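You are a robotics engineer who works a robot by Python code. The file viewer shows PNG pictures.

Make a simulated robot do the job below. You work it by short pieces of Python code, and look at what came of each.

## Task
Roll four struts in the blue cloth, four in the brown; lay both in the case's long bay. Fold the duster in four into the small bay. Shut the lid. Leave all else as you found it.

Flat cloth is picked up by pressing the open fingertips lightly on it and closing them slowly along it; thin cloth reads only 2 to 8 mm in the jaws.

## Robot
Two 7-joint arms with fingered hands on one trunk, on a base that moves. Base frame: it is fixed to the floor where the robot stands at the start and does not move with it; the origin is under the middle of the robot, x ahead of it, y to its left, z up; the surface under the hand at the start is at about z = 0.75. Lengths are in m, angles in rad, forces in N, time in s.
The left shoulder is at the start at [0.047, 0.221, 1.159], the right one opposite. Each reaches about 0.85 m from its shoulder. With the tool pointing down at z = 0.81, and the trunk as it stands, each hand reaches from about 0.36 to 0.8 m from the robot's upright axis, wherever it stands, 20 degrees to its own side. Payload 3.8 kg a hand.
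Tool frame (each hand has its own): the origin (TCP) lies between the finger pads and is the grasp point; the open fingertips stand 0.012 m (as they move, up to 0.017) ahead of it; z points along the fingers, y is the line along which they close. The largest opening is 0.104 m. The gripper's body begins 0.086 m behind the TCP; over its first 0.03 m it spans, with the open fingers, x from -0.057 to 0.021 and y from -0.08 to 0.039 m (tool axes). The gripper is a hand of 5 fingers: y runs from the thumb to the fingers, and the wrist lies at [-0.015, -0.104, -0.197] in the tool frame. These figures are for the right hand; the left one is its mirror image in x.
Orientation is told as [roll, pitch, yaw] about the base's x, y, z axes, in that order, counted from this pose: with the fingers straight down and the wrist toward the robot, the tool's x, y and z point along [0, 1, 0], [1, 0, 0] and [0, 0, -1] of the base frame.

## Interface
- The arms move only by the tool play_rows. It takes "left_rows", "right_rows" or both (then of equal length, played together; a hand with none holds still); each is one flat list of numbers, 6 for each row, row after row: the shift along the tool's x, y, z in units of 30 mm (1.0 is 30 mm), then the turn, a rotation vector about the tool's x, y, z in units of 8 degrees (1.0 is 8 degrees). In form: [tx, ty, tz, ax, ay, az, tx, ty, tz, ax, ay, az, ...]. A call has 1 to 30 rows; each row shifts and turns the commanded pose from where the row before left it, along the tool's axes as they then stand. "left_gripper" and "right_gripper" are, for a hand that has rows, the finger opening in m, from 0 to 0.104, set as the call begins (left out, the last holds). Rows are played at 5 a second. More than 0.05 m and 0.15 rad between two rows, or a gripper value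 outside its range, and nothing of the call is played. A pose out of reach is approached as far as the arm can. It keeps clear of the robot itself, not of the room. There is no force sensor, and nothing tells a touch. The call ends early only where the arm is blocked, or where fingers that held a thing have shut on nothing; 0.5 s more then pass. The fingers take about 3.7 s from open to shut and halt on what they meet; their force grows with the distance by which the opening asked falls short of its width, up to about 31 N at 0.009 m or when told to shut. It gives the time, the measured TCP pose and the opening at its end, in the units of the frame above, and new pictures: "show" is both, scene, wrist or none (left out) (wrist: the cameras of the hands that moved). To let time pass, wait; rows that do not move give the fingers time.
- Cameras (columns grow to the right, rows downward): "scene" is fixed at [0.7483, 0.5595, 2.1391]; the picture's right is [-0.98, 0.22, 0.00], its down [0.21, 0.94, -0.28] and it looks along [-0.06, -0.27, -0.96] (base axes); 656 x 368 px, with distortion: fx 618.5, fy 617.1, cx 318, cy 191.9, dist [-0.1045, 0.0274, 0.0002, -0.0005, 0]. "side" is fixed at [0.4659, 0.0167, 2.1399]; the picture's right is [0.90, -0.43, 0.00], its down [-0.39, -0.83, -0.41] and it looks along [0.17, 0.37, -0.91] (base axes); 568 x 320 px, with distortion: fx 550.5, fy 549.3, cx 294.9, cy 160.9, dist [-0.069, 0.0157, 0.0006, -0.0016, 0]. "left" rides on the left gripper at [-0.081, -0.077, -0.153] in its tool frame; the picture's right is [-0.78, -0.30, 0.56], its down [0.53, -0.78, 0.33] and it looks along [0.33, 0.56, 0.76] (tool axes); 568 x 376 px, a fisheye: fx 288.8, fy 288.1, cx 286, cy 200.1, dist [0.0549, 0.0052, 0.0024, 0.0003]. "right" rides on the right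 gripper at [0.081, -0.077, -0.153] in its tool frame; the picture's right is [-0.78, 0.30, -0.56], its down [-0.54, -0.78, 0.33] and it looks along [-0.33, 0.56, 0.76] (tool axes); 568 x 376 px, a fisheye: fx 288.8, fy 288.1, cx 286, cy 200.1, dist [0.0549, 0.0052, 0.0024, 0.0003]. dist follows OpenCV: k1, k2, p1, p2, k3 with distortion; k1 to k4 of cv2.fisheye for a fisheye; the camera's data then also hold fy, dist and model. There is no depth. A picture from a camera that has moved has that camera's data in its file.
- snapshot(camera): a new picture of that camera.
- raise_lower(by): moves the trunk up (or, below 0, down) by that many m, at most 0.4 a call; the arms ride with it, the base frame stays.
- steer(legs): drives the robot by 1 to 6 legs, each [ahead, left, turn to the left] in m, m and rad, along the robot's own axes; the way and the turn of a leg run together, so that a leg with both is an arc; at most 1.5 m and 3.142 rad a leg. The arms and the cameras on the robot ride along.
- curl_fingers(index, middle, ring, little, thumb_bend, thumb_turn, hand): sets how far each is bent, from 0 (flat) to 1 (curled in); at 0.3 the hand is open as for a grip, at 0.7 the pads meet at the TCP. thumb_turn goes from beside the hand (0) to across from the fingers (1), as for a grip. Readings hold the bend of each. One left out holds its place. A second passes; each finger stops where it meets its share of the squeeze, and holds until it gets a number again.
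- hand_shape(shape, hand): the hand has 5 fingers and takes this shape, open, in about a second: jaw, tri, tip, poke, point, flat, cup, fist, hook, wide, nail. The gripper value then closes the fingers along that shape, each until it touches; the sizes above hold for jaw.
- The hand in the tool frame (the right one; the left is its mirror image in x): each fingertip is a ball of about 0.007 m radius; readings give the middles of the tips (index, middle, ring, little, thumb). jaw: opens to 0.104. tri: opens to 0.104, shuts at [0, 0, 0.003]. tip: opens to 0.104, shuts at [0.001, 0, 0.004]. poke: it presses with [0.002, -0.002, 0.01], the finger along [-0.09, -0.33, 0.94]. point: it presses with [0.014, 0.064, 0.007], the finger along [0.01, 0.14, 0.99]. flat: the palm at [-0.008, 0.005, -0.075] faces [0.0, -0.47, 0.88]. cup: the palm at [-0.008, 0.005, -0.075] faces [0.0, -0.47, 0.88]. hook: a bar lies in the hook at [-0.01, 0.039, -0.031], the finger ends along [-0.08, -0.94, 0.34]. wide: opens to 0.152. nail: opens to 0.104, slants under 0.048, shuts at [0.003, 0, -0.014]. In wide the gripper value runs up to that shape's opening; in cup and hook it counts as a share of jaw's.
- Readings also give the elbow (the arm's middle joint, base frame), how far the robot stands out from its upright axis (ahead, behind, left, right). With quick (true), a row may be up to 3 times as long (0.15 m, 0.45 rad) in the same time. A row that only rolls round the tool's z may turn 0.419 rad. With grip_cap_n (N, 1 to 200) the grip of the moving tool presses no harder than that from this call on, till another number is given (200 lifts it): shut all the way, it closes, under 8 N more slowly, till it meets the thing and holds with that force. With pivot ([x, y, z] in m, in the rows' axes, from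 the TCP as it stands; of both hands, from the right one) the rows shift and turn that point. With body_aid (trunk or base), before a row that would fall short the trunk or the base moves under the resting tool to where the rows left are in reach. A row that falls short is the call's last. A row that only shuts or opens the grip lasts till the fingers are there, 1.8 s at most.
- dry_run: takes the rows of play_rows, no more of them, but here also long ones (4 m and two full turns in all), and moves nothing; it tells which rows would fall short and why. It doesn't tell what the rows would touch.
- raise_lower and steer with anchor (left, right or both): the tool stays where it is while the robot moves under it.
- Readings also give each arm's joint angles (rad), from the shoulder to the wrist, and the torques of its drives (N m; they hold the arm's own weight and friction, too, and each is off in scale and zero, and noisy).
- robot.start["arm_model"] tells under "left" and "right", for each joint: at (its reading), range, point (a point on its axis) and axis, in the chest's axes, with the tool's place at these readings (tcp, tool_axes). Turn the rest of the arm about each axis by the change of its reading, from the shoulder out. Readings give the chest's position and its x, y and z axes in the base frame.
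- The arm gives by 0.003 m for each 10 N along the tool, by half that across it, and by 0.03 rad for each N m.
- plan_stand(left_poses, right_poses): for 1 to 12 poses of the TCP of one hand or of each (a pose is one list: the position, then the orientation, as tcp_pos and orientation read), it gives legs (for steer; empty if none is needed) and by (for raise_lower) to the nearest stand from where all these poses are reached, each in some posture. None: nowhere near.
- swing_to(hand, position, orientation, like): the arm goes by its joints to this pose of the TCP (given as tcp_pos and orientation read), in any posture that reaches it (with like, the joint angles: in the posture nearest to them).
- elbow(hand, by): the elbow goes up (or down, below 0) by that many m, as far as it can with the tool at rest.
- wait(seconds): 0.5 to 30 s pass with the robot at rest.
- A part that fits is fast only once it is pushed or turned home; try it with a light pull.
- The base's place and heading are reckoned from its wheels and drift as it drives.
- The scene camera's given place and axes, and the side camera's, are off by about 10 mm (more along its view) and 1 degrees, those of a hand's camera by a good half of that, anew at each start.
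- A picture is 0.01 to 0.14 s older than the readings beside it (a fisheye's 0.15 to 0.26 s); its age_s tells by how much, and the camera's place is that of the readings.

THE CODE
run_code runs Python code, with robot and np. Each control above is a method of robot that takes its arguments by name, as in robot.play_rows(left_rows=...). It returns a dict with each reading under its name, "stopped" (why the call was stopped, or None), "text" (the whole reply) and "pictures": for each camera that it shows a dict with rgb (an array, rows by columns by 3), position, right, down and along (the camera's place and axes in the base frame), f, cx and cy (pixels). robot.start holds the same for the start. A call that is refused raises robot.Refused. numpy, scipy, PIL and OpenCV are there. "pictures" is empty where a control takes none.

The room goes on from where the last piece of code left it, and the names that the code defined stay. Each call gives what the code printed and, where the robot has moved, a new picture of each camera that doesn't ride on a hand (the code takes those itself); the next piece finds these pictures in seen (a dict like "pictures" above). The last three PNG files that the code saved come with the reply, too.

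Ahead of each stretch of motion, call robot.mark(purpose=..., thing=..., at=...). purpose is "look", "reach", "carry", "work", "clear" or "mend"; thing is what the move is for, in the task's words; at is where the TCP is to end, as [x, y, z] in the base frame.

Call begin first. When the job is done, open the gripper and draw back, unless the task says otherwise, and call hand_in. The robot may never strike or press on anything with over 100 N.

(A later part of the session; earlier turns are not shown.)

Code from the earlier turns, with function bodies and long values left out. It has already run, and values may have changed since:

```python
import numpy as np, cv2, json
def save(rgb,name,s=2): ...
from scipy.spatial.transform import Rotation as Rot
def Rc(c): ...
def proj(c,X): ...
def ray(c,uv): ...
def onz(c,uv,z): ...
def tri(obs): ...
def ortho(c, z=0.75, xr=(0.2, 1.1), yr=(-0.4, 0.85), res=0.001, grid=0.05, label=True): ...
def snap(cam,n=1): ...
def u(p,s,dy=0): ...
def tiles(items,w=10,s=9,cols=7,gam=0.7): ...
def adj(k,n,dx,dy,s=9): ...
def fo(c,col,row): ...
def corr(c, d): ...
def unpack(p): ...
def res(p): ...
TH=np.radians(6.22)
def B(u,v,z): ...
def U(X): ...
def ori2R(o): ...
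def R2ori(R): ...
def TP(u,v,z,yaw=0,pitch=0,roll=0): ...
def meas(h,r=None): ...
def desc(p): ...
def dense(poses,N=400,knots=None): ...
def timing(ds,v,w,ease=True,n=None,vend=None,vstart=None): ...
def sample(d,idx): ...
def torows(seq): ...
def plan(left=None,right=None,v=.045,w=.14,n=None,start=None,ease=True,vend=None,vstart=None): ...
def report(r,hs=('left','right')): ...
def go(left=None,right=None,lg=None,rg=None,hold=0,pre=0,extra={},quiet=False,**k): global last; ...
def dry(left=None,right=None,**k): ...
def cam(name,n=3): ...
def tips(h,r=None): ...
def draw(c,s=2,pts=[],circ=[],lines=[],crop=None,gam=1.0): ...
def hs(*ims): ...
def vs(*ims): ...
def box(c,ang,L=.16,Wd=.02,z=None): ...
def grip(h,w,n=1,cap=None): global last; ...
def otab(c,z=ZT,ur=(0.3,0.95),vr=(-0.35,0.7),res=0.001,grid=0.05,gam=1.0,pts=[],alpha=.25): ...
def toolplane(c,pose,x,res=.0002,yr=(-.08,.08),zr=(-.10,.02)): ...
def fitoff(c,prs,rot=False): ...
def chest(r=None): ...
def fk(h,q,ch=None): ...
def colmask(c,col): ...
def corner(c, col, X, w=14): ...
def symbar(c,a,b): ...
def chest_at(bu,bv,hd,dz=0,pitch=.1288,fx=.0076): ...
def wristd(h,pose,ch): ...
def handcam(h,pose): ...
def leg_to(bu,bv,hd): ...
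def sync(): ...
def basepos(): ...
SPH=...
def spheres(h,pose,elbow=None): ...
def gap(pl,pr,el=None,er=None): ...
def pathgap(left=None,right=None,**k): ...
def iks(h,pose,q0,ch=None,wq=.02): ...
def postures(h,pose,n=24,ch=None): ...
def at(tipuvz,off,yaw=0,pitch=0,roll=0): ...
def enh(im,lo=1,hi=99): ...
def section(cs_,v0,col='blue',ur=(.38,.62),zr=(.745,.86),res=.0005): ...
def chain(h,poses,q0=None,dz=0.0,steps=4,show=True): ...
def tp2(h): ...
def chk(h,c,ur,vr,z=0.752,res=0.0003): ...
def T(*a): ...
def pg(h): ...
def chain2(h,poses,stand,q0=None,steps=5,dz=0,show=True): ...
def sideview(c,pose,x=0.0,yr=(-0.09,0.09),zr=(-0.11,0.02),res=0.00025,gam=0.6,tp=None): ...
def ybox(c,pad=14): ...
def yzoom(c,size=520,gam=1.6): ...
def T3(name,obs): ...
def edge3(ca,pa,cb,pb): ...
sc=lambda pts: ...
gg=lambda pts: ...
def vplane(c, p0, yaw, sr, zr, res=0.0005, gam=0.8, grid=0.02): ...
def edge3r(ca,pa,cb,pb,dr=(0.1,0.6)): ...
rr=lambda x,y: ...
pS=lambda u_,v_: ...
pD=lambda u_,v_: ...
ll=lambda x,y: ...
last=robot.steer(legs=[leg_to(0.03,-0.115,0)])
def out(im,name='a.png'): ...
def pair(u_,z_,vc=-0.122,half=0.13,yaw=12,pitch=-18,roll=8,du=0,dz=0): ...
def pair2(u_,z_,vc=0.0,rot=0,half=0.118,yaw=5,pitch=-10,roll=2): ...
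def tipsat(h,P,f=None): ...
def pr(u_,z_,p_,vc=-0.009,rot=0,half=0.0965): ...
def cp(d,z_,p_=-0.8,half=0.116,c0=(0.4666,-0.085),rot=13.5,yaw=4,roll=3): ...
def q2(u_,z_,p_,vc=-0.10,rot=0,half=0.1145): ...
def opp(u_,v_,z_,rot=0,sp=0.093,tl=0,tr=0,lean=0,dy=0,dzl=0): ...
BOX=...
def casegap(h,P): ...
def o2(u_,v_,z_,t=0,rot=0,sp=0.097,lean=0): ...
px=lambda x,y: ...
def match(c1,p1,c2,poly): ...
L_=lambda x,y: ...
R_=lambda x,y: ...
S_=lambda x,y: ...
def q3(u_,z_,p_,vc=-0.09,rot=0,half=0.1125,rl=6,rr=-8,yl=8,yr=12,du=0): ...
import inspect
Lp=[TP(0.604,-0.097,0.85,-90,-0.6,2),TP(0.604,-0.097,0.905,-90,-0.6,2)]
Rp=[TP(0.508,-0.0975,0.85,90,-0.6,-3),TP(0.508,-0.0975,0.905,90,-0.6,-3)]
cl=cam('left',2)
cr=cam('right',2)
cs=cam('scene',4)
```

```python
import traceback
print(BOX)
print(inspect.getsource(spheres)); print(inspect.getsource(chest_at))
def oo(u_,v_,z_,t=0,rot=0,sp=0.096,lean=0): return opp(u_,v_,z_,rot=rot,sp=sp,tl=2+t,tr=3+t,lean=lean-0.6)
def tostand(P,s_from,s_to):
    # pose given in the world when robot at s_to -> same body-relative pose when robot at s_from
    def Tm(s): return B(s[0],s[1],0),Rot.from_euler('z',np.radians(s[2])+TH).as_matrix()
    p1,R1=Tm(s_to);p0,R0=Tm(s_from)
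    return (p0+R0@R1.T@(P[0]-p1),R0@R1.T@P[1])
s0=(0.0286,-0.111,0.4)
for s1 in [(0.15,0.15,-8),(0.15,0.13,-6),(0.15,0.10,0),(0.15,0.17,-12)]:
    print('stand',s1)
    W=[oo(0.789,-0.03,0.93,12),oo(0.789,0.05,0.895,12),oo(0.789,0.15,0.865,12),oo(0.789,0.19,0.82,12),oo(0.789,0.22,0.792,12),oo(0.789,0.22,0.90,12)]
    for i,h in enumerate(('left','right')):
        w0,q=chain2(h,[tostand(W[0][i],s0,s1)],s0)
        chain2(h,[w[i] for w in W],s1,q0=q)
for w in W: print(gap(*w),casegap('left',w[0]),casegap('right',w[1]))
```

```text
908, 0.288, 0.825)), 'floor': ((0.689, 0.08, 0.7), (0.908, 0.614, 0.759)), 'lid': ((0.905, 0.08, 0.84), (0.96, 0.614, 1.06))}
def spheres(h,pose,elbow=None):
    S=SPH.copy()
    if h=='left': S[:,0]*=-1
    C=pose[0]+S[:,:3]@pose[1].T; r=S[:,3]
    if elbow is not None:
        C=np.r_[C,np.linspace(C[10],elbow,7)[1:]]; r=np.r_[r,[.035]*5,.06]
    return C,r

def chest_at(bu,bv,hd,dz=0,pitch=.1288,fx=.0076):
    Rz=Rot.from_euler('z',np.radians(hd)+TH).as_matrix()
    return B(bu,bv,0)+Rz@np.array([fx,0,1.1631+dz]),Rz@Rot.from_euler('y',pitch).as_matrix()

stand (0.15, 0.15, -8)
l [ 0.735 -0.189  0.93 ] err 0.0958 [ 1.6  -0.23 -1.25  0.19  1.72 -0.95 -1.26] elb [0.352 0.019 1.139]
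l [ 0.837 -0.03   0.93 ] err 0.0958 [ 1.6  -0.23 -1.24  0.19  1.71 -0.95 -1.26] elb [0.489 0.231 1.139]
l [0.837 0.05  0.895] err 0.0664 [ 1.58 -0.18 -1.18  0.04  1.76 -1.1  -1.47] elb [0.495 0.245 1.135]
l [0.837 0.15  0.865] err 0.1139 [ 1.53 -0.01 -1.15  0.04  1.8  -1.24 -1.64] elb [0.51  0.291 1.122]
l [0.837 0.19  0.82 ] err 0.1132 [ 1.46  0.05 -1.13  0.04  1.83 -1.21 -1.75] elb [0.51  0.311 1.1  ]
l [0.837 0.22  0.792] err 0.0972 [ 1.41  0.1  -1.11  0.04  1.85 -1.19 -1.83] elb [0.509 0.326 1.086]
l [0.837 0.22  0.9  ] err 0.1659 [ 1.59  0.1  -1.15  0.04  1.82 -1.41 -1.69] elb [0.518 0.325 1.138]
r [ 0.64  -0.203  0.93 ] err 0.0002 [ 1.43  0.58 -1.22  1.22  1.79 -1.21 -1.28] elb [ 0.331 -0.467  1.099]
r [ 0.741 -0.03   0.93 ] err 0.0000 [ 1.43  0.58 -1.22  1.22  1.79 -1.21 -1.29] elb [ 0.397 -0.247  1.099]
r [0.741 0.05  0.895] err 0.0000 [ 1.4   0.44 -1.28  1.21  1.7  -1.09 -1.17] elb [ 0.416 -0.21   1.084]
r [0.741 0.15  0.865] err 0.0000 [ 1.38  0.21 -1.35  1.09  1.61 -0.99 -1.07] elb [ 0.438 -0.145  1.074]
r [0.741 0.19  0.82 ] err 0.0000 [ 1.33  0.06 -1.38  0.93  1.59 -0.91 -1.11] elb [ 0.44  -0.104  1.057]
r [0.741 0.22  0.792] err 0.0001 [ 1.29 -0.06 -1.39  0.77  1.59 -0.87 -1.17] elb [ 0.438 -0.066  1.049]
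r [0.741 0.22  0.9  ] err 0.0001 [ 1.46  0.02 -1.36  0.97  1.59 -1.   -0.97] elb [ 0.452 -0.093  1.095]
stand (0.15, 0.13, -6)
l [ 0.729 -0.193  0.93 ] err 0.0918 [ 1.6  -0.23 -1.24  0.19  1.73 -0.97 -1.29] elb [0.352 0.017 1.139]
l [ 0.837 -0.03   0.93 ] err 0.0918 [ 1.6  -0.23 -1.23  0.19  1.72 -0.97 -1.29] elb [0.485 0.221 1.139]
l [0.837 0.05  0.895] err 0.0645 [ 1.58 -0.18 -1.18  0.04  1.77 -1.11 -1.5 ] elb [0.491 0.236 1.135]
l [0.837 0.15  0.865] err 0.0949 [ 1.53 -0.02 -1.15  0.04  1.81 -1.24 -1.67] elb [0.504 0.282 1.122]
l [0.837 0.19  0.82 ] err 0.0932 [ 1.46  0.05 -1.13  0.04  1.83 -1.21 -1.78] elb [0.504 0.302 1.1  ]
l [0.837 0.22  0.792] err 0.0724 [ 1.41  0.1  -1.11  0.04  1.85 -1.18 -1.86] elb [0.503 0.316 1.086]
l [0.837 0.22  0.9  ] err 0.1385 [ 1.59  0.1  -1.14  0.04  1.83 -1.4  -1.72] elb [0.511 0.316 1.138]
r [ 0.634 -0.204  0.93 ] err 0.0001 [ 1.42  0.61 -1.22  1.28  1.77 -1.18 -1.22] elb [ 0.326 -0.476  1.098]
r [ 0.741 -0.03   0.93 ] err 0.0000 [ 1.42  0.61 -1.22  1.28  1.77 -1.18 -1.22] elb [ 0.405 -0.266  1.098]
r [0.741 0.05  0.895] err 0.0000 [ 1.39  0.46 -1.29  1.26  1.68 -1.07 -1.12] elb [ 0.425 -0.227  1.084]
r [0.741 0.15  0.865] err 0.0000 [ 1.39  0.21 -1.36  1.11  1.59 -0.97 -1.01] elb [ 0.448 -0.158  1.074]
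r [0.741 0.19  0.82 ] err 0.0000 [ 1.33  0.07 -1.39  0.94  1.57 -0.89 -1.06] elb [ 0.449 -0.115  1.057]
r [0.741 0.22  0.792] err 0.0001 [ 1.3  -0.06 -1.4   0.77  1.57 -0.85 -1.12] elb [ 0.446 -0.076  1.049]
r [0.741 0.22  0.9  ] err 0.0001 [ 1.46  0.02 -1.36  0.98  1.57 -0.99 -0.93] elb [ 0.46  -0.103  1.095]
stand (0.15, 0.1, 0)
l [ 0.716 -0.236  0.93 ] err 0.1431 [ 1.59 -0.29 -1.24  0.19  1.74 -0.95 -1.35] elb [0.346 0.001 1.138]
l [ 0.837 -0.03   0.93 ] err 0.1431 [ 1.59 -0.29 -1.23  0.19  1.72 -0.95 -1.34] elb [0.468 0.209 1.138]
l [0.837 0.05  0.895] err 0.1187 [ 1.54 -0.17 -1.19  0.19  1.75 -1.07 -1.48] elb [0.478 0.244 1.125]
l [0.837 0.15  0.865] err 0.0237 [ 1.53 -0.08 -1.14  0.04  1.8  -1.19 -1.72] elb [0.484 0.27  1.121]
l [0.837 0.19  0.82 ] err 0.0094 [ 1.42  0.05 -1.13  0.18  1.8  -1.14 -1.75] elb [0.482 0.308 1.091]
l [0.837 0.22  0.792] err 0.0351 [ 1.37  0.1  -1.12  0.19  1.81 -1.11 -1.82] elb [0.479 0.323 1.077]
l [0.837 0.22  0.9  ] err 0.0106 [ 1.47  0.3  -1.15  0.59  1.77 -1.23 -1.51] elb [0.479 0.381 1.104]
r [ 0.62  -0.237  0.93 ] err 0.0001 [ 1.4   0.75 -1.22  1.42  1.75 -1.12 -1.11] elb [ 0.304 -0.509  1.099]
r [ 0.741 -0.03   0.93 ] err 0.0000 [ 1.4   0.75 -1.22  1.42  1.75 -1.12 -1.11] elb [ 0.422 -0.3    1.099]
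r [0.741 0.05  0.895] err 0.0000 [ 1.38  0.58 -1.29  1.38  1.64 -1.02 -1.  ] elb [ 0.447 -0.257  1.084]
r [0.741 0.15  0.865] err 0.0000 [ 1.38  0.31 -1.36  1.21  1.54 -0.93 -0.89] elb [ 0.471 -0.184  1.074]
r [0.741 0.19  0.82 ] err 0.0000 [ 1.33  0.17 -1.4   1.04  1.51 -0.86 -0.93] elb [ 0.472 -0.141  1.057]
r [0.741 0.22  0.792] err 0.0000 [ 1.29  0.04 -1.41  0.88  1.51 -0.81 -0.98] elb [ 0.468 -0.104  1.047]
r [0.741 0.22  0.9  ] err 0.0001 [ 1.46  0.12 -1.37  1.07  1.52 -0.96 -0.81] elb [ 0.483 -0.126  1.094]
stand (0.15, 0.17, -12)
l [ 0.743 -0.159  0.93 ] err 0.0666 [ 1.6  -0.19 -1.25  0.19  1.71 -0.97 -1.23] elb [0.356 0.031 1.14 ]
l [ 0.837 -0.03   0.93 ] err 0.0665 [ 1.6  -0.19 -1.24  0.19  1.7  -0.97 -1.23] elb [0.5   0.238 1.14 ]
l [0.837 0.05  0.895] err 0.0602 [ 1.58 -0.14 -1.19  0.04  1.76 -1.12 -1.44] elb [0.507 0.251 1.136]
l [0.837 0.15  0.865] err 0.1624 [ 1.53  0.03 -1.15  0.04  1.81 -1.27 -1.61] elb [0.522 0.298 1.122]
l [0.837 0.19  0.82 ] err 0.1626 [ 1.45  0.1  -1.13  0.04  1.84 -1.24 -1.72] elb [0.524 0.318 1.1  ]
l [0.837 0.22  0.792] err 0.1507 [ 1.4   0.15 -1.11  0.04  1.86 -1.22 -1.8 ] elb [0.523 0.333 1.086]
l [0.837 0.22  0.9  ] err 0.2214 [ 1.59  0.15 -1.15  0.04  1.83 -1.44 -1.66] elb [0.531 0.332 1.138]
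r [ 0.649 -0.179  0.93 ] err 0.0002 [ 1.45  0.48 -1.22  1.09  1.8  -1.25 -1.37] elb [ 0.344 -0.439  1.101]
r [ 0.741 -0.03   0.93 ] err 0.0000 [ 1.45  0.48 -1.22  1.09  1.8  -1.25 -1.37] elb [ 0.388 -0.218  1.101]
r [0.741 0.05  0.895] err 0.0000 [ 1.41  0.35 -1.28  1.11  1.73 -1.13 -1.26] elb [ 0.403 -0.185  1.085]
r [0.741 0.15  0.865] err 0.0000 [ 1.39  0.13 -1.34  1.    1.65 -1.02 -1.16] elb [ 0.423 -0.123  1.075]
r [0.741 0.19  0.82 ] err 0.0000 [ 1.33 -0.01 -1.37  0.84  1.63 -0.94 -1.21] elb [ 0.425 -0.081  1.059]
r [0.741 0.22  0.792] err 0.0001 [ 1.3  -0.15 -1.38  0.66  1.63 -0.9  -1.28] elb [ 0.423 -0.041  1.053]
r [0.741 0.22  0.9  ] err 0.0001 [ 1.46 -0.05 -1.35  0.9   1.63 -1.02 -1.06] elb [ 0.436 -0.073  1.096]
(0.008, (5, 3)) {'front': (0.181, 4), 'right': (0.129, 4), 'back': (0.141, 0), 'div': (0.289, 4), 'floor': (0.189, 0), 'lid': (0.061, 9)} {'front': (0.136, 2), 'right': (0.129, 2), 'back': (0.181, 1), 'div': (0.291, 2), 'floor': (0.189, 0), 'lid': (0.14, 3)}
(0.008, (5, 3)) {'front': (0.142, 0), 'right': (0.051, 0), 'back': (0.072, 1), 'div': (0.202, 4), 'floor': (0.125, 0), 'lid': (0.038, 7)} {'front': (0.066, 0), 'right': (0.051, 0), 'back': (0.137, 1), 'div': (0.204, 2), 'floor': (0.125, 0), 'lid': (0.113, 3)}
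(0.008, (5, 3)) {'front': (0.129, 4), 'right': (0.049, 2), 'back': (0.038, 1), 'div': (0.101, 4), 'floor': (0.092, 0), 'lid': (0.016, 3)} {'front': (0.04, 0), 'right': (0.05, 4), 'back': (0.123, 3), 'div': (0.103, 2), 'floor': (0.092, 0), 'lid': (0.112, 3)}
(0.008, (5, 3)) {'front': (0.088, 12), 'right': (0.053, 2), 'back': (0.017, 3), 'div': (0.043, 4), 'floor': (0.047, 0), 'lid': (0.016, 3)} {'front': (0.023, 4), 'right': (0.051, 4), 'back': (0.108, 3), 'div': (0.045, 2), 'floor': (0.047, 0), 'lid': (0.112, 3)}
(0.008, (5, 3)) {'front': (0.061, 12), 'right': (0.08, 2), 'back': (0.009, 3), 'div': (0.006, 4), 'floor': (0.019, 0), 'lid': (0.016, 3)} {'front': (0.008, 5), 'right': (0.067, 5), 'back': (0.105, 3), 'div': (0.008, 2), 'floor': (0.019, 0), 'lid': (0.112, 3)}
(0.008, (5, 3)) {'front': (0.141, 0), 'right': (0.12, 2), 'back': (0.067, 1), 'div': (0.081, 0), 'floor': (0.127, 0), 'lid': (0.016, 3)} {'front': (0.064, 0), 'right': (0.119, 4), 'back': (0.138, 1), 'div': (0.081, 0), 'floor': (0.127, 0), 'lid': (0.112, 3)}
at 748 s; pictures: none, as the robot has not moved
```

```python
AM=robot.start['arm_model']
print([ (j['range']) for j in AM['left']['joints']] if isinstance(AM['left'],dict) and 'joints' in AM['left'] else AM['left'])
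def solve(h,P,stand,seed):
    ch=chest_at(*stand); q=np.array(seed,float)
    f=fk(h,q,ch); prev=(f[0],f[1])
    from scipy.spatial.transform import Slerp
    sl=Slerp([0,1],Rot.from_matrix([prev[1],P[1]]))
    for s in np.linspace(0,1,7)[1:]:
        q,e=iks(h,(prev[0]*(1-s)+P[0]*s,sl(s).as_matrix()),q,ch)
    return q,e
qL=last['left_joint angles'];qR=last['right_joint angles']
for s1 in [(0.15,0.15,-8),(0.15,0.12,-8),(0.15,0.10,-8),(0.145,0.12,-12),(0.155,0.10,-5)]:
    print('stand',s1)
    for (u_,v_,z_,t,lean) in [(0.765,0.02,0.90,12,0),(0.765,0.02,0.90,18,0),(0.765,0.02,0.90,18,8),(0.772,0.08,0.885,15,0),(0.78,0.15,0.865,13,0),(0.787,0.19,0.82,12,0),(0.789,0.215,0.792,12,0),(0.789,0.215,0.9,12,0)]:
        w=oo(u_,v_,z_,t,lean=lean)
        ql,el=solve('left',w[0],s1,qL);qr,er=solve('right',w[1],s1,qR)
        print((u_,v_,z_,t,lean),'L %.3f'%el,ql.round(2),'R %.3f'%er,qr.round(2),gap(*w)[0])
```

```text
{'at': [-0.25621, 1.20724, 0.81559, 2.20575, 1.28037, -1.49173, 0.35151], 'range': [[-1.15192, 2.96706], [-0.40143, 2.56563], [-2.56563, 2.56563], [0.03491, 2.51327], [-2.86234, 2.86234], [-2.00713, 2.00713], [-3.00197, 3.00197]], 'point': [[0.0397, 0.1519, 0.0003], [0.0397, 0.221, 0.0003], [0.0318, 0.3028, -0.0299], [0.0381, 0.5016, -0.0858], [0.1268, 0.4921, -0.0231], [0.2888, 0.4149, 0.1094], [0.327, 0.4148, 0.0699]], 'axis': [[0.0, -1.0, -0.0001], [0.9674, 0.0, -0.2532], [0.0901, -0.9347, 0.344], [0.5423, -0.2437, -0.8041], [-0.726, 0.3459, -0.5944], [-0.25, -0.9379, -0.2405], [-0.696, 0.0014, 0.7181]], 'slides': [False, False, False, False, False, False, False], 'tcp': [0.4168, 0.3997, -0.0734], 'tool_axes': [[0.003, 1.0, 0.0009], [0.9923, -0.0031, 0.1237], [0.1237, 0.0005, -0.9923]]}
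stand (0.15, 0.15, -8)
(0.765, 0.02, 0.9, 12, 0) L 0.000 [ 1.49  0.09 -1.3   0.68  1.66 -0.99 -1.07] R 0.000 [ 1.38  0.58 -1.27  1.37  1.72 -1.09 -1.15] 0.008
(0.765, 0.02, 0.9, 18, 0) L 0.000 [ 1.47  0.18 -1.33  0.88  1.56 -0.89 -0.97] R 0.000 [ 1.35  0.64 -1.28  1.47  1.65 -0.99 -1.15] 0.005
(0.765, 0.02, 0.9, 18, 8) L 0.000 [ 1.53  0.09 -1.39  0.78  1.51 -0.98 -0.95] R 0.000 [ 1.27  0.66 -1.2   1.46  1.77 -0.95 -1.26] 0.005
(0.772, 0.08, 0.885, 15, 0) L 0.000 [ 1.43  0.3  -1.29  0.92  1.63 -0.95 -1.07] R 0.000 [ 1.37  0.46 -1.32  1.36  1.62 -0.99 -1.07] 0.006
(0.78, 0.15, 0.865, 13, 0) L 0.000 [ 1.38  0.42 -1.25  0.92  1.7  -1.   -1.21] R 0.000 [ 1.38  0.25 -1.36  1.17  1.58 -0.96 -1.02] 0.008
(0.787, 0.19, 0.82, 12, 0) L 0.000 [ 1.31  0.42 -1.22  0.78  1.76 -1.01 -1.39] R 0.000 [ 1.33  0.07 -1.38  0.95  1.58 -0.91 -1.1 ] 0.008
(0.789, 0.215, 0.792, 12, 0) L 0.000 [ 1.28  0.41 -1.19  0.7   1.79 -1.01 -1.5 ] R 0.000 [ 1.29 -0.05 -1.39  0.79  1.58 -0.87 -1.17] 0.008
(0.789, 0.215, 0.9, 12, 0) L 0.000 [ 1.42  0.53 -1.2   0.93  1.77 -1.12 -1.28] R 0.000 [ 1.46  0.04 -1.36  0.99  1.59 -1.   -0.97] 0.008
stand (0.15, 0.12, -8)
(0.765, 0.02, 0.9, 12, 0) L 0.000 [ 1.47  0.2  -1.29  0.81  1.65 -1.   -1.05] R 0.000 [ 1.39  0.52 -1.29  1.36  1.68 -1.07 -1.09] 0.008
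(0.765, 0.02, 0.9, 18, 0) L 0.000 [ 1.45  0.28 -1.32  0.98  1.56 -0.9  -0.97] R 0.000 [ 1.37  0.58 -1.3   1.47  1.61 -0.97 -1.08] 0.005
(0.765, 0.02, 0.9, 18, 8) L 0.000 [ 1.51  0.2  -1.39  0.9   1.5  -0.98 -0.93] R 0.000 [ 1.29  0.61 -1.22  1.46  1.73 -0.92 -1.19] 0.005
(0.772, 0.08, 0.885, 15, 0) L 0.000 [ 1.41  0.39 -1.28  0.99  1.64 -0.96 -1.09] R 0.000 [ 1.38  0.39 -1.34  1.33  1.58 -0.97 -1.01] 0.006
(0.78, 0.15, 0.865, 13, 0) L 0.000 [ 1.36  0.49 -1.23  0.96  1.72 -1.02 -1.25] R 0.000 [ 1.39  0.17 -1.37  1.12  1.56 -0.95 -0.99] 0.008
(0.787, 0.19, 0.82, 12, 0) L 0.000 [ 1.3   0.48 -1.2   0.81  1.78 -1.03 -1.42] R 0.000 [ 1.33 -0.02 -1.39  0.86  1.57 -0.9  -1.09] 0.008
(0.789, 0.215, 0.792, 12, 0) L 0.000 [ 1.26  0.47 -1.18  0.71  1.82 -1.03 -1.54] R 0.001 [ 1.3  -0.16 -1.38  0.66  1.58 -0.86 -1.18] 0.008
(0.789, 0.215, 0.9, 12, 0) L 0.000 [ 1.4   0.59 -1.18  0.94  1.79 -1.15 -1.33] R 0.000 [ 1.47 -0.06 -1.36  0.9   1.58 -0.99 -0.97] 0.008
stand (0.15, 0.1, -8)
(0.765, 0.02, 0.9, 12, 0) L 0.000 [ 1.46  0.26 -1.29  0.88  1.66 -1.01 -1.05] R 0.000 [ 1.39  0.48 -1.3   1.36  1.66 -1.06 -1.06] 0.008
(0.765, 0.02, 0.9, 18, 0) L 0.000 [ 1.44  0.34 -1.31  1.04  1.56 -0.91 -0.98] R 0.000 [ 1.38  0.54 -1.32  1.46  1.59 -0.96 -1.04] 0.005
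(0.765, 0.02, 0.9, 18, 8) L 0.000 [ 1.5   0.27 -1.38  0.97  1.5  -0.99 -0.93] R 0.000 [ 1.3   0.57 -1.24  1.46  1.7  -0.91 -1.14] 0.005
(0.772, 0.08, 0.885, 15, 0) L 0.000 [ 1.4   0.44 -1.27  1.03  1.65 -0.97 -1.11] R 0.000 [ 1.39  0.35 -1.35  1.31  1.56 -0.96 -0.98] 0.006
(0.78, 0.15, 0.865, 13, 0) L 0.000 [ 1.35  0.53 -1.22  0.98  1.74 -1.03 -1.27] R 0.000 [ 1.39  0.11 -1.38  1.08  1.55 -0.94 -0.97] 0.008
(0.787, 0.19, 0.82, 12, 0) L 0.000 [ 1.29  0.52 -1.19  0.82  1.8  -1.05 -1.45] R 0.000 [ 1.34 -0.09 -1.39  0.79  1.57 -0.89 -1.09] 0.008
(0.789, 0.215, 0.792, 12, 0) L 0.000 [ 1.26  0.5  -1.17  0.71  1.83 -1.05 -1.57] R 0.001 [ 1.31 -0.25 -1.37  0.54  1.59 -0.86 -1.22] 0.008
(0.789, 0.215, 0.9, 12, 0) L 0.000 [ 1.4   0.62 -1.17  0.94  1.8  -1.16 -1.36] R 0.000 [ 1.47 -0.13 -1.36  0.82  1.58 -0.99 -0.98] 0.008
stand (0.145, 0.12, -12)
(0.765, 0.02, 0.9, 12, 0) L 0.000 [ 1.45  0.33 -1.29  0.92  1.64 -0.99 -1.  ] R 0.000 [ 1.41  0.38 -1.29  1.24  1.69 -1.1  -1.16] 0.008
(0.765, 0.02, 0.9, 18, 0) L 0.000 [ 1.44  0.4  -1.31  1.07  1.54 -0.89 -0.93] R 0.000 [ 1.38  0.45 -1.3   1.36  1.63 -1.   -1.14] 0.005
(0.765, 0.02, 0.9, 18, 8) L 0.000 [ 1.5   0.32 -1.38  1.    1.48 -0.98 -0.88] R 0.000 [ 1.31  0.48 -1.23  1.35  1.74 -0.96 -1.24] 0.005
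(0.772, 0.08, 0.885, 15, 0) L 0.000 [ 1.39  0.5  -1.27  1.07  1.63 -0.95 -1.05] R 0.000 [ 1.4   0.26 -1.34  1.2   1.61 -0.99 -1.09] 0.006
(0.78, 0.15, 0.865, 13, 0) L 0.000 [ 1.34  0.61 -1.22  1.04  1.73 -1.01 -1.21] R 0.000 [ 1.39  0.02 -1.37  0.97  1.6  -0.97 -1.09] 0.008
(0.787, 0.19, 0.82, 12, 0) L 0.000 [ 1.27  0.6  -1.19  0.9   1.79 -1.01 -1.39] R 0.001 [ 1.34 -0.2  -1.36  0.64  1.62 -0.93 -1.23] 0.008
(0.789, 0.215, 0.792, 12, 0) L 0.000 [ 1.23  0.6  -1.17  0.82  1.83 -1.01 -1.5 ] R 0.014 [ 1.33 -0.39 -1.39  0.32  1.72 -0.87 -1.4 ] 0.008
(0.789, 0.215, 0.9, 12, 0) L 0.000 [ 1.38  0.71 -1.17  1.02  1.8  -1.13 -1.3 ] R 0.001 [ 1.48 -0.23 -1.34  0.69  1.62 -1.01 -1.1 ] 0.008
stand (0.155, 0.1, -5)
(0.765, 0.02, 0.9, 12, 0) L 0.000 [ 1.47  0.17 -1.29  0.81  1.66 -1.02 -1.08] R 0.000 [ 1.38  0.58 -1.3   1.45  1.65 -1.04 -1.01] 0.008
(0.765, 0.02, 0.9, 18, 0) L 0.000 [ 1.45  0.26 -1.32  0.98  1.57 -0.91 -1.01] R 0.000 [ 1.36  0.63 -1.31  1.55  1.57 -0.94 -0.99] 0.005
(0.765, 0.02, 0.9, 18, 8) L 0.000 [ 1.51  0.18 -1.38  0.91  1.51 -0.99 -0.96] R 0.000 [ 1.28  0.67 -1.24  1.55  1.69 -0.88 -1.1 ] 0.005
(0.772, 0.08, 0.885, 15, 0) L 0.000 [ 1.41  0.35 -1.27  0.97  1.66 -0.98 -1.13] R 0.000 [ 1.38  0.45 -1.35  1.41  1.54 -0.95 -0.92] 0.006
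(0.78, 0.15, 0.865, 13, 0) L 0.000 [ 1.37  0.45 -1.23  0.92  1.74 -1.04 -1.29] R 0.000 [ 1.39  0.22 -1.39  1.19  1.52 -0.92 -0.9 ] 0.008
(0.787, 0.19, 0.82, 12, 0) L 0.000 [ 1.31  0.43 -1.2   0.75  1.79 -1.06 -1.48] R 0.000 [ 1.33  0.03 -1.41  0.94  1.53 -0.87 -0.99] 0.008
(0.789, 0.215, 0.792, 12, 0) L 0.000 [ 1.28  0.41 -1.18  0.63  1.83 -1.07 -1.61] R 0.000 [ 1.3  -0.1  -1.4   0.76  1.54 -0.83 -1.08] 0.008
(0.789, 0.215, 0.9, 12, 0) L 0.000 [ 1.42  0.53 -1.18  0.88  1.8  -1.17 -1.38] R 0.000 [ 1.46 -0.01 -1.37  0.97  1.55 -0.97 -0.88] 0.008
at 748 s; pictures: none, as the robot has not moved
```

```python
s0=(0.0286,-0.111,0.4); s1=(0.15,0.14,-8)
w=oo(0.762,-0.002,0.915,12)
Lp=[tostand(w[0],s0,s1)];Rp=[tostand(w[1],s0,s1)]
print(desc(Lp[0]),desc(Rp[0]))
r=dry(left=Lp,right=Rp); print(pathgap(left=Lp,right=Rp))
def leg_from(a,b):
    A=B(a[0],a[1],0);T=B(b[0],b[1],0);h=np.radians(a[2])+TH; th=np.radians(b[2]-a[2])
    d=Rot.from_euler('z',-h).apply(T-A)[:2]
    if abs(th)<1e-3: return [float(d[0]),float(d[1]),0.]
    s,c=np.sin(th)/th,(1-np.cos(th))/th
    x=np.linalg.solve([[s,-c],[c,s]],d); return [float(x[0]),float(x[1]),float(th)]
if 'every row' in r['text']:
    robot.mark(purpose='carry',thing='duster (to the small bay)',at=list(map(float,w[0][0])))
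    go(left=Lp,right=Rp,v=0.02,w=0.06)
    print(pg('left'),pg('right'))
    mid=(0.06,0.07,-4.5)
    legs=[leg_to(*mid),leg_from(mid,s1)]; print(legs)
    last=robot.steer(legs=legs); sync(); basepos(); report(last)
    print(pg('left'),pg('right'))
    cl=cam('left',2);cr=cam('right',2);cs=cam('scene',4);cd=cam('side',4)
    out(hs(draw(cl,1.5),draw(cr,1.5)),'a.png')
    out(hs(draw(cs,4,crop=(170,60,400,290),gam=1.0),draw(cd,4,crop=(280,160,500,320))),'b.png')
```

```text
uvz [ 0.7023 -0.1551  0.915 ] yaw -81.6 pitch -0.6 roll 14.0 uvz [ 0.6073 -0.1691  0.915 ] yaw 98.4 pitch 0.6 roll -15.0
6 rows: every row is in reach
left fingertips at the last pose, as now bent (base frame): [[0.71, -0.082, 0.909], [0.724, -0.077, 0.912], [0.741, -0.071, 0.921], [0.753, -0.07, 0.936], [0.71, -0.067, 0.91]]
right fingertips at the last pose, as now bent (base frame): [[0.617, -0.099, 0.909], [0.633, -0.095, 0.913], [0.649, -0.095, 0.922], [0.659, -0.09, 0.937], [0.627, -0.11, 0.913]]
((0.008, (5, 3)), 6)
rows 7 t=750.6 stopped=None
  left uvz [ 0.7016 -0.1548  0.914 ] yaw -81.8 pitch -0.6 roll 13.9 | err(mm) [-0.7  0.2 -1. ] w 0.0 elbow [0.364 0.103 1.113] q [1.51, 0.075, -1.3, 0.686, 1.655, -1.004, -1.042]
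  right uvz [ 0.6082 -0.1689  0.9146] yaw 98.2 pitch 0.9 roll -14.8 | err(mm) [ 0.9  0.2 -0.4] w 0.0 elbow [ 0.325 -0.473  1.093] q [1.398, 0.592, -1.265, 1.374, 1.731, -1.121, -1.152]
(np.float64(0.0139), np.float64(0.0124)) (np.float64(0.0126), np.float64(0.0118))
[[0.024977220094232453, 0.18179856704932845, -0.08798033686569753], [0.0818571158991046, 0.07939430620672974, -0.061086523819801536]]
base [0.1522 0.1328] heading -8.5 chest [0.1453, 0.153, 1.1652] stands out [0.73, 0.37, 0.36, 0.44]
t=753.6 stopped=None
  left uvz [ 0.8132 -0.005   0.9132] yaw -90.3 pitch -0.6 roll 13.8 | err(mm) [0. 0. 0.] w 0.0 elbow [0.517 0.299 1.113] q [1.51, 0.075, -1.299, 0.684, 1.655, -1.004, -1.044]
  right uvz [ 0.7183 -0.005   0.9132] yaw 89.6 pitch 0.6 roll -14.9 | err(mm) [0. 0. 0.] w 0.0 elbow [ 0.391 -0.264  1.092] q [1.395, 0.593, -1.264, 1.375, 1.733, -1.117, -1.155]
(np.float64(0.0135), np.float64(0.012)) (np.float64(0.0126), np.float64(0.0121))
at 754 s; pictures: scene, side, a.png, b.png
```

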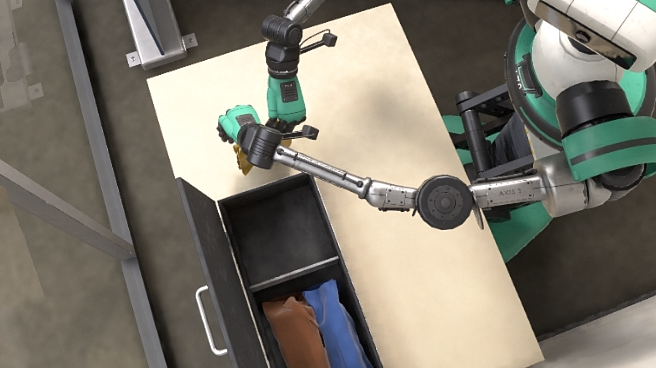

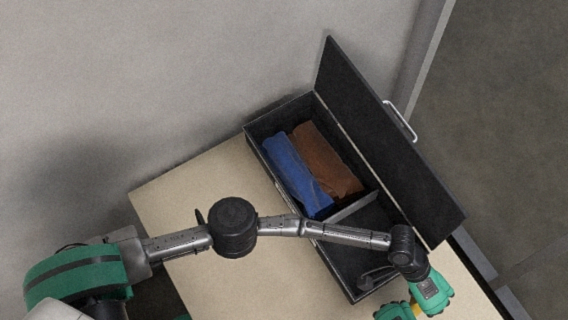

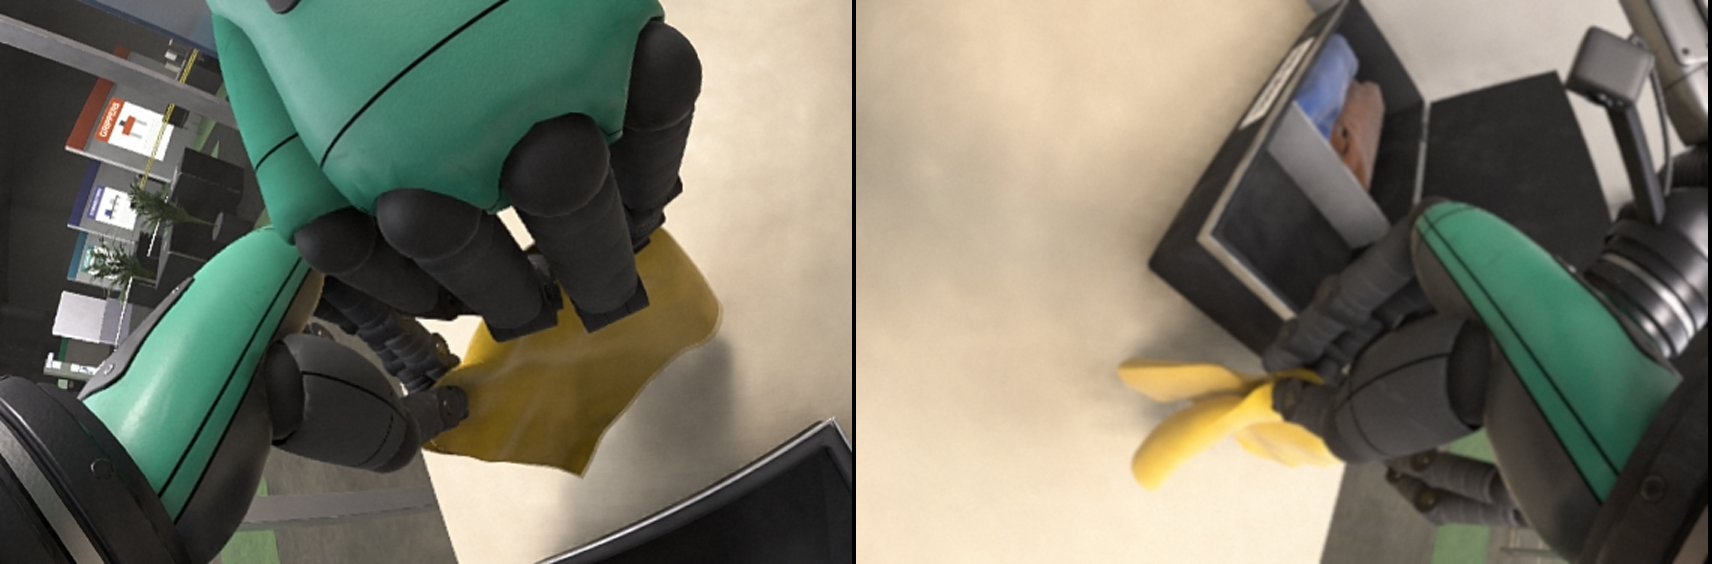

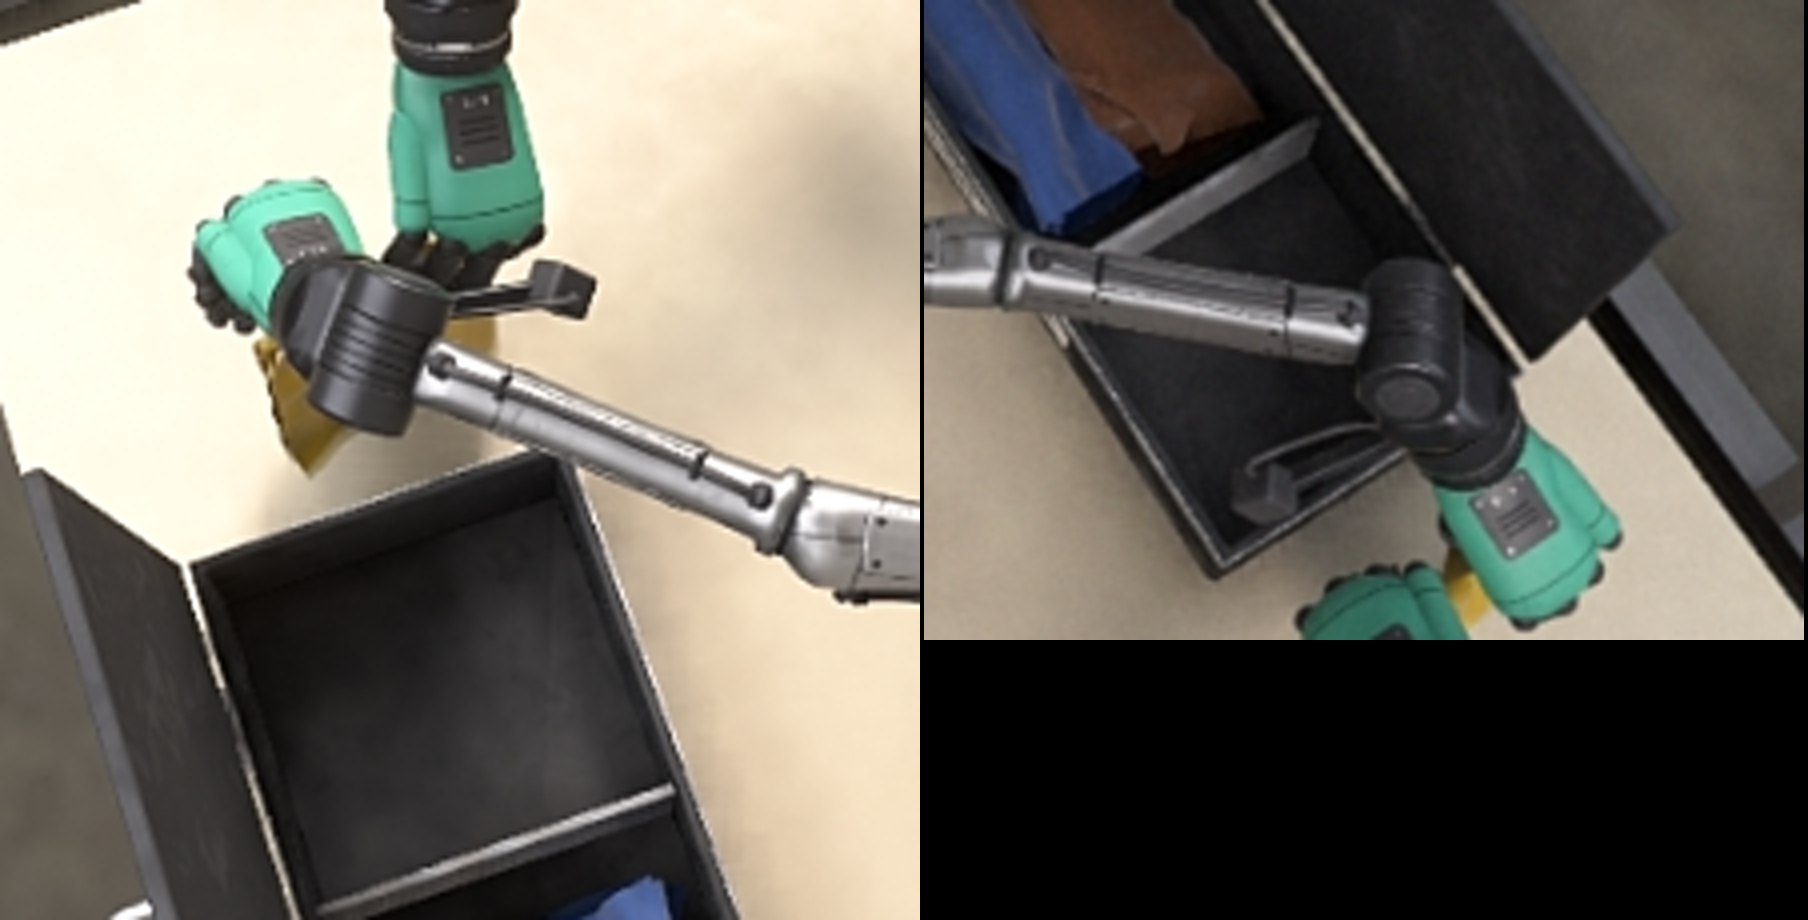

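```python
def caselines(du=0,dv=0):
    f=lambda u_,v_,z_:B(u_+du,v_+dv,z_)
    return [[f(.689,.08,.837),f(.908,.08,.837),f(.908,.614,.837),f(.689,.614,.837),f(.689,.08,.837)],[f(.689,.08,.837),f(.689,.08,.75),f(.908,.08,.75)],[f(.689,.08,.75),f(.689,.614,.75)],[f(.695,.28,.825),f(.898,.28,.825)]]
out(hs(draw(cr,4,crop=(180,0,440,250),lines=caselines(),gam=0.8),draw(cl,4,crop=(340,250,568,376),lines=caselines(),gam=0.8)),'a.png')
out(hs(draw(cs,4,crop=(170,60,400,290),lines=caselines(),circ=list(tips('left'))+list(tips('right'))),draw(cd,4,crop=(280,160,500,320),lines=caselines(),circ=list(tips('left'))+list(tips('right')))),'b.png')
out(hs(otab(cr,0.837,(0.65,0.95),(0.03,0.33),0.0005,0.02,gam=0.8),otab(cl,0.837,(0.65,0.95),(0.03,0.33),0.0005,0.02,gam=0.8)),'c.png')
```

```text
scaled 0.969
at 754 s; pictures: a.png, b.png, c.png
```

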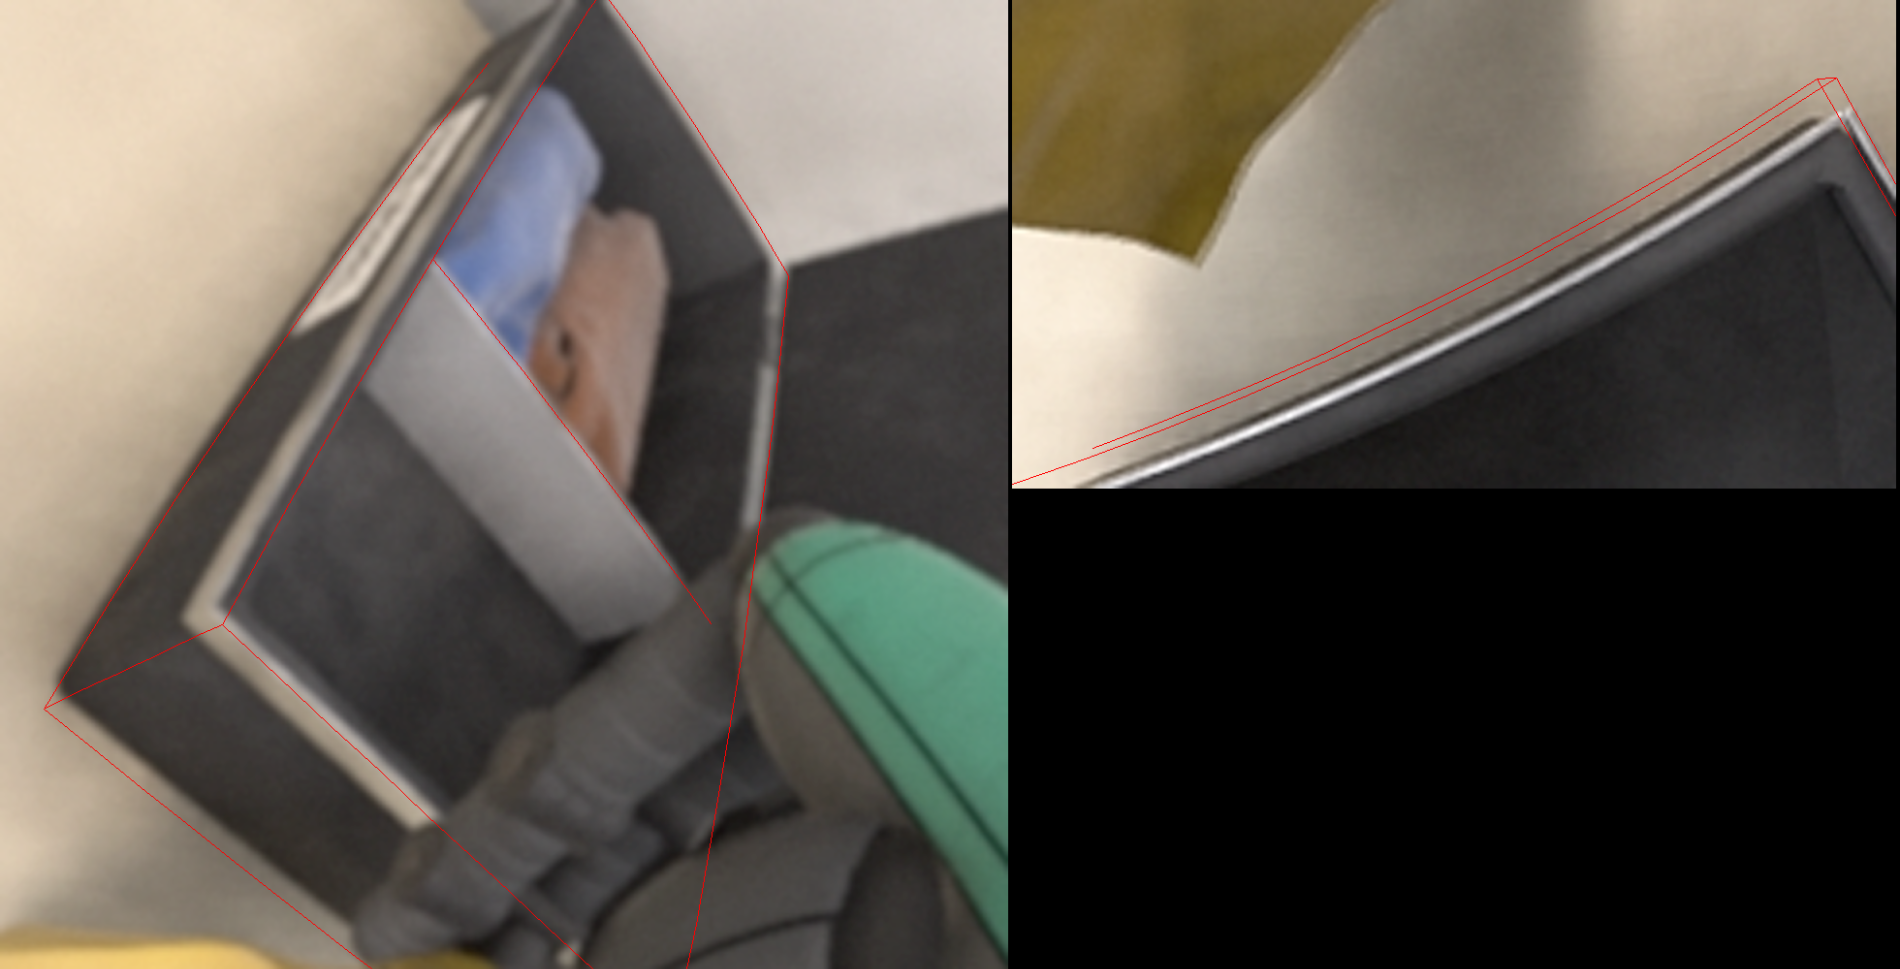

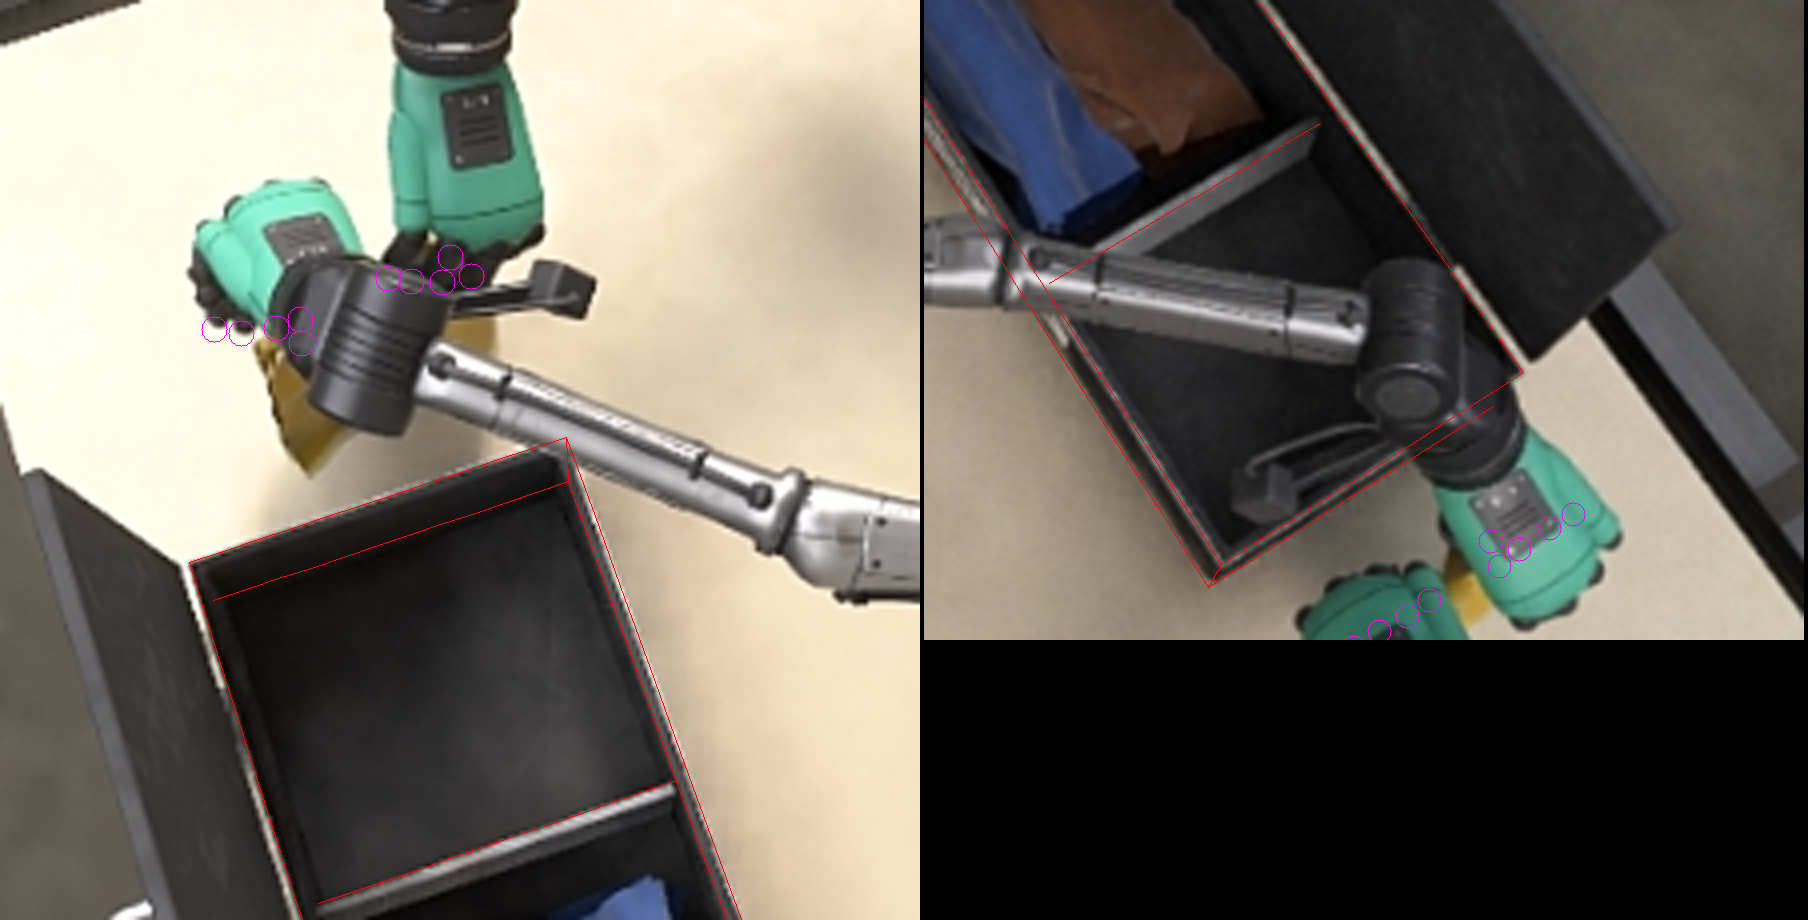

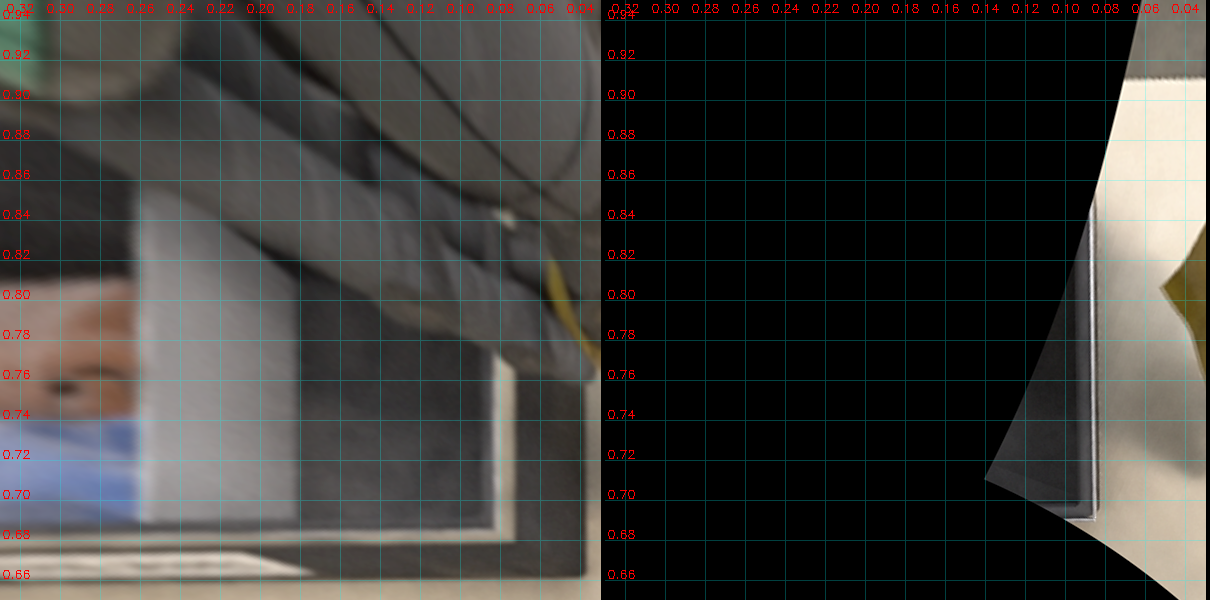

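```python
T3('rim corner',[(cr,(226.8,159.6)),(cl,(555.8,278.0))])
T3('foot corner',[(cr,(194.3,177.6)),(cl,(546.0,280.6))])
T3('far corner cloth',[(cl,(583/1.5,476/1.5)),(cs,(170+308/4,60+478/4))])
out(hs(otab(cr,0.832,(0.65,0.95),(0.03,0.33),0.0005,0.02,gam=0.8),otab(cr,0.759,(0.65,0.95),(0.03,0.33),0.0005,0.02,gam=0.8),otab(cr,0.75,(0.65,0.95),(0.03,0.33),0.0005,0.02,gam=0.8)),'c.png')
print(SPH)
print(BOX)
```

```text
rim corner [0.6882 0.0869 0.8182] [[ 0.4  0.9]
 [ 1.4 -0.1]]
foot corner [0.6926 0.0884 0.747 ] [[ 0.8  1.7]
 [ 2.5 -0.2]]
far corner cloth [0.8307 0.0447 0.7908] [[-2.6 -2. ]
 [ 0.9  1. ]]
[[ 0.      0.      0.      0.014 ]
 [-0.025   0.01   -0.005   0.014 ]
 [-0.012   0.025  -0.035   0.026 ]
 [-0.04    0.02   -0.035   0.022 ]
 [ 0.     -0.035  -0.035   0.018 ]
 [ 0.     -0.04   -0.07    0.028 ]
 [-0.015   0.012  -0.085   0.036 ]
 [-0.018  -0.02   -0.11    0.04  ]
 [-0.015  -0.055  -0.14    0.042 ]
 [-0.015  -0.08   -0.17    0.045 ]
 [-0.015  -0.1045 -0.197   0.056 ]
 [ 0.045  -0.077  -0.153   0.014 ]
 [ 0.081  -0.077  -0.153   0.026 ]]
{'front': ((0.689, 0.08, 0.75), (0.695, 0.614, 0.837)), 'right': ((0.689, 0.08, 0.75), (0.908, 0.089, 0.837)), 'back': ((0.898, 0.08, 0.75), (0.915, 0.614, 0.84)), 'div': ((0.689, 0.279, 0.75), (0.908, 0.288, 0.825)), 'floor': ((0.689, 0.08, 0.7), (0.908, 0.614, 0.759)), 'lid': ((0.905, 0.08, 0.84), (0.96, 0.614, 1.06))}
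at 754 s; pictures: c.png
```

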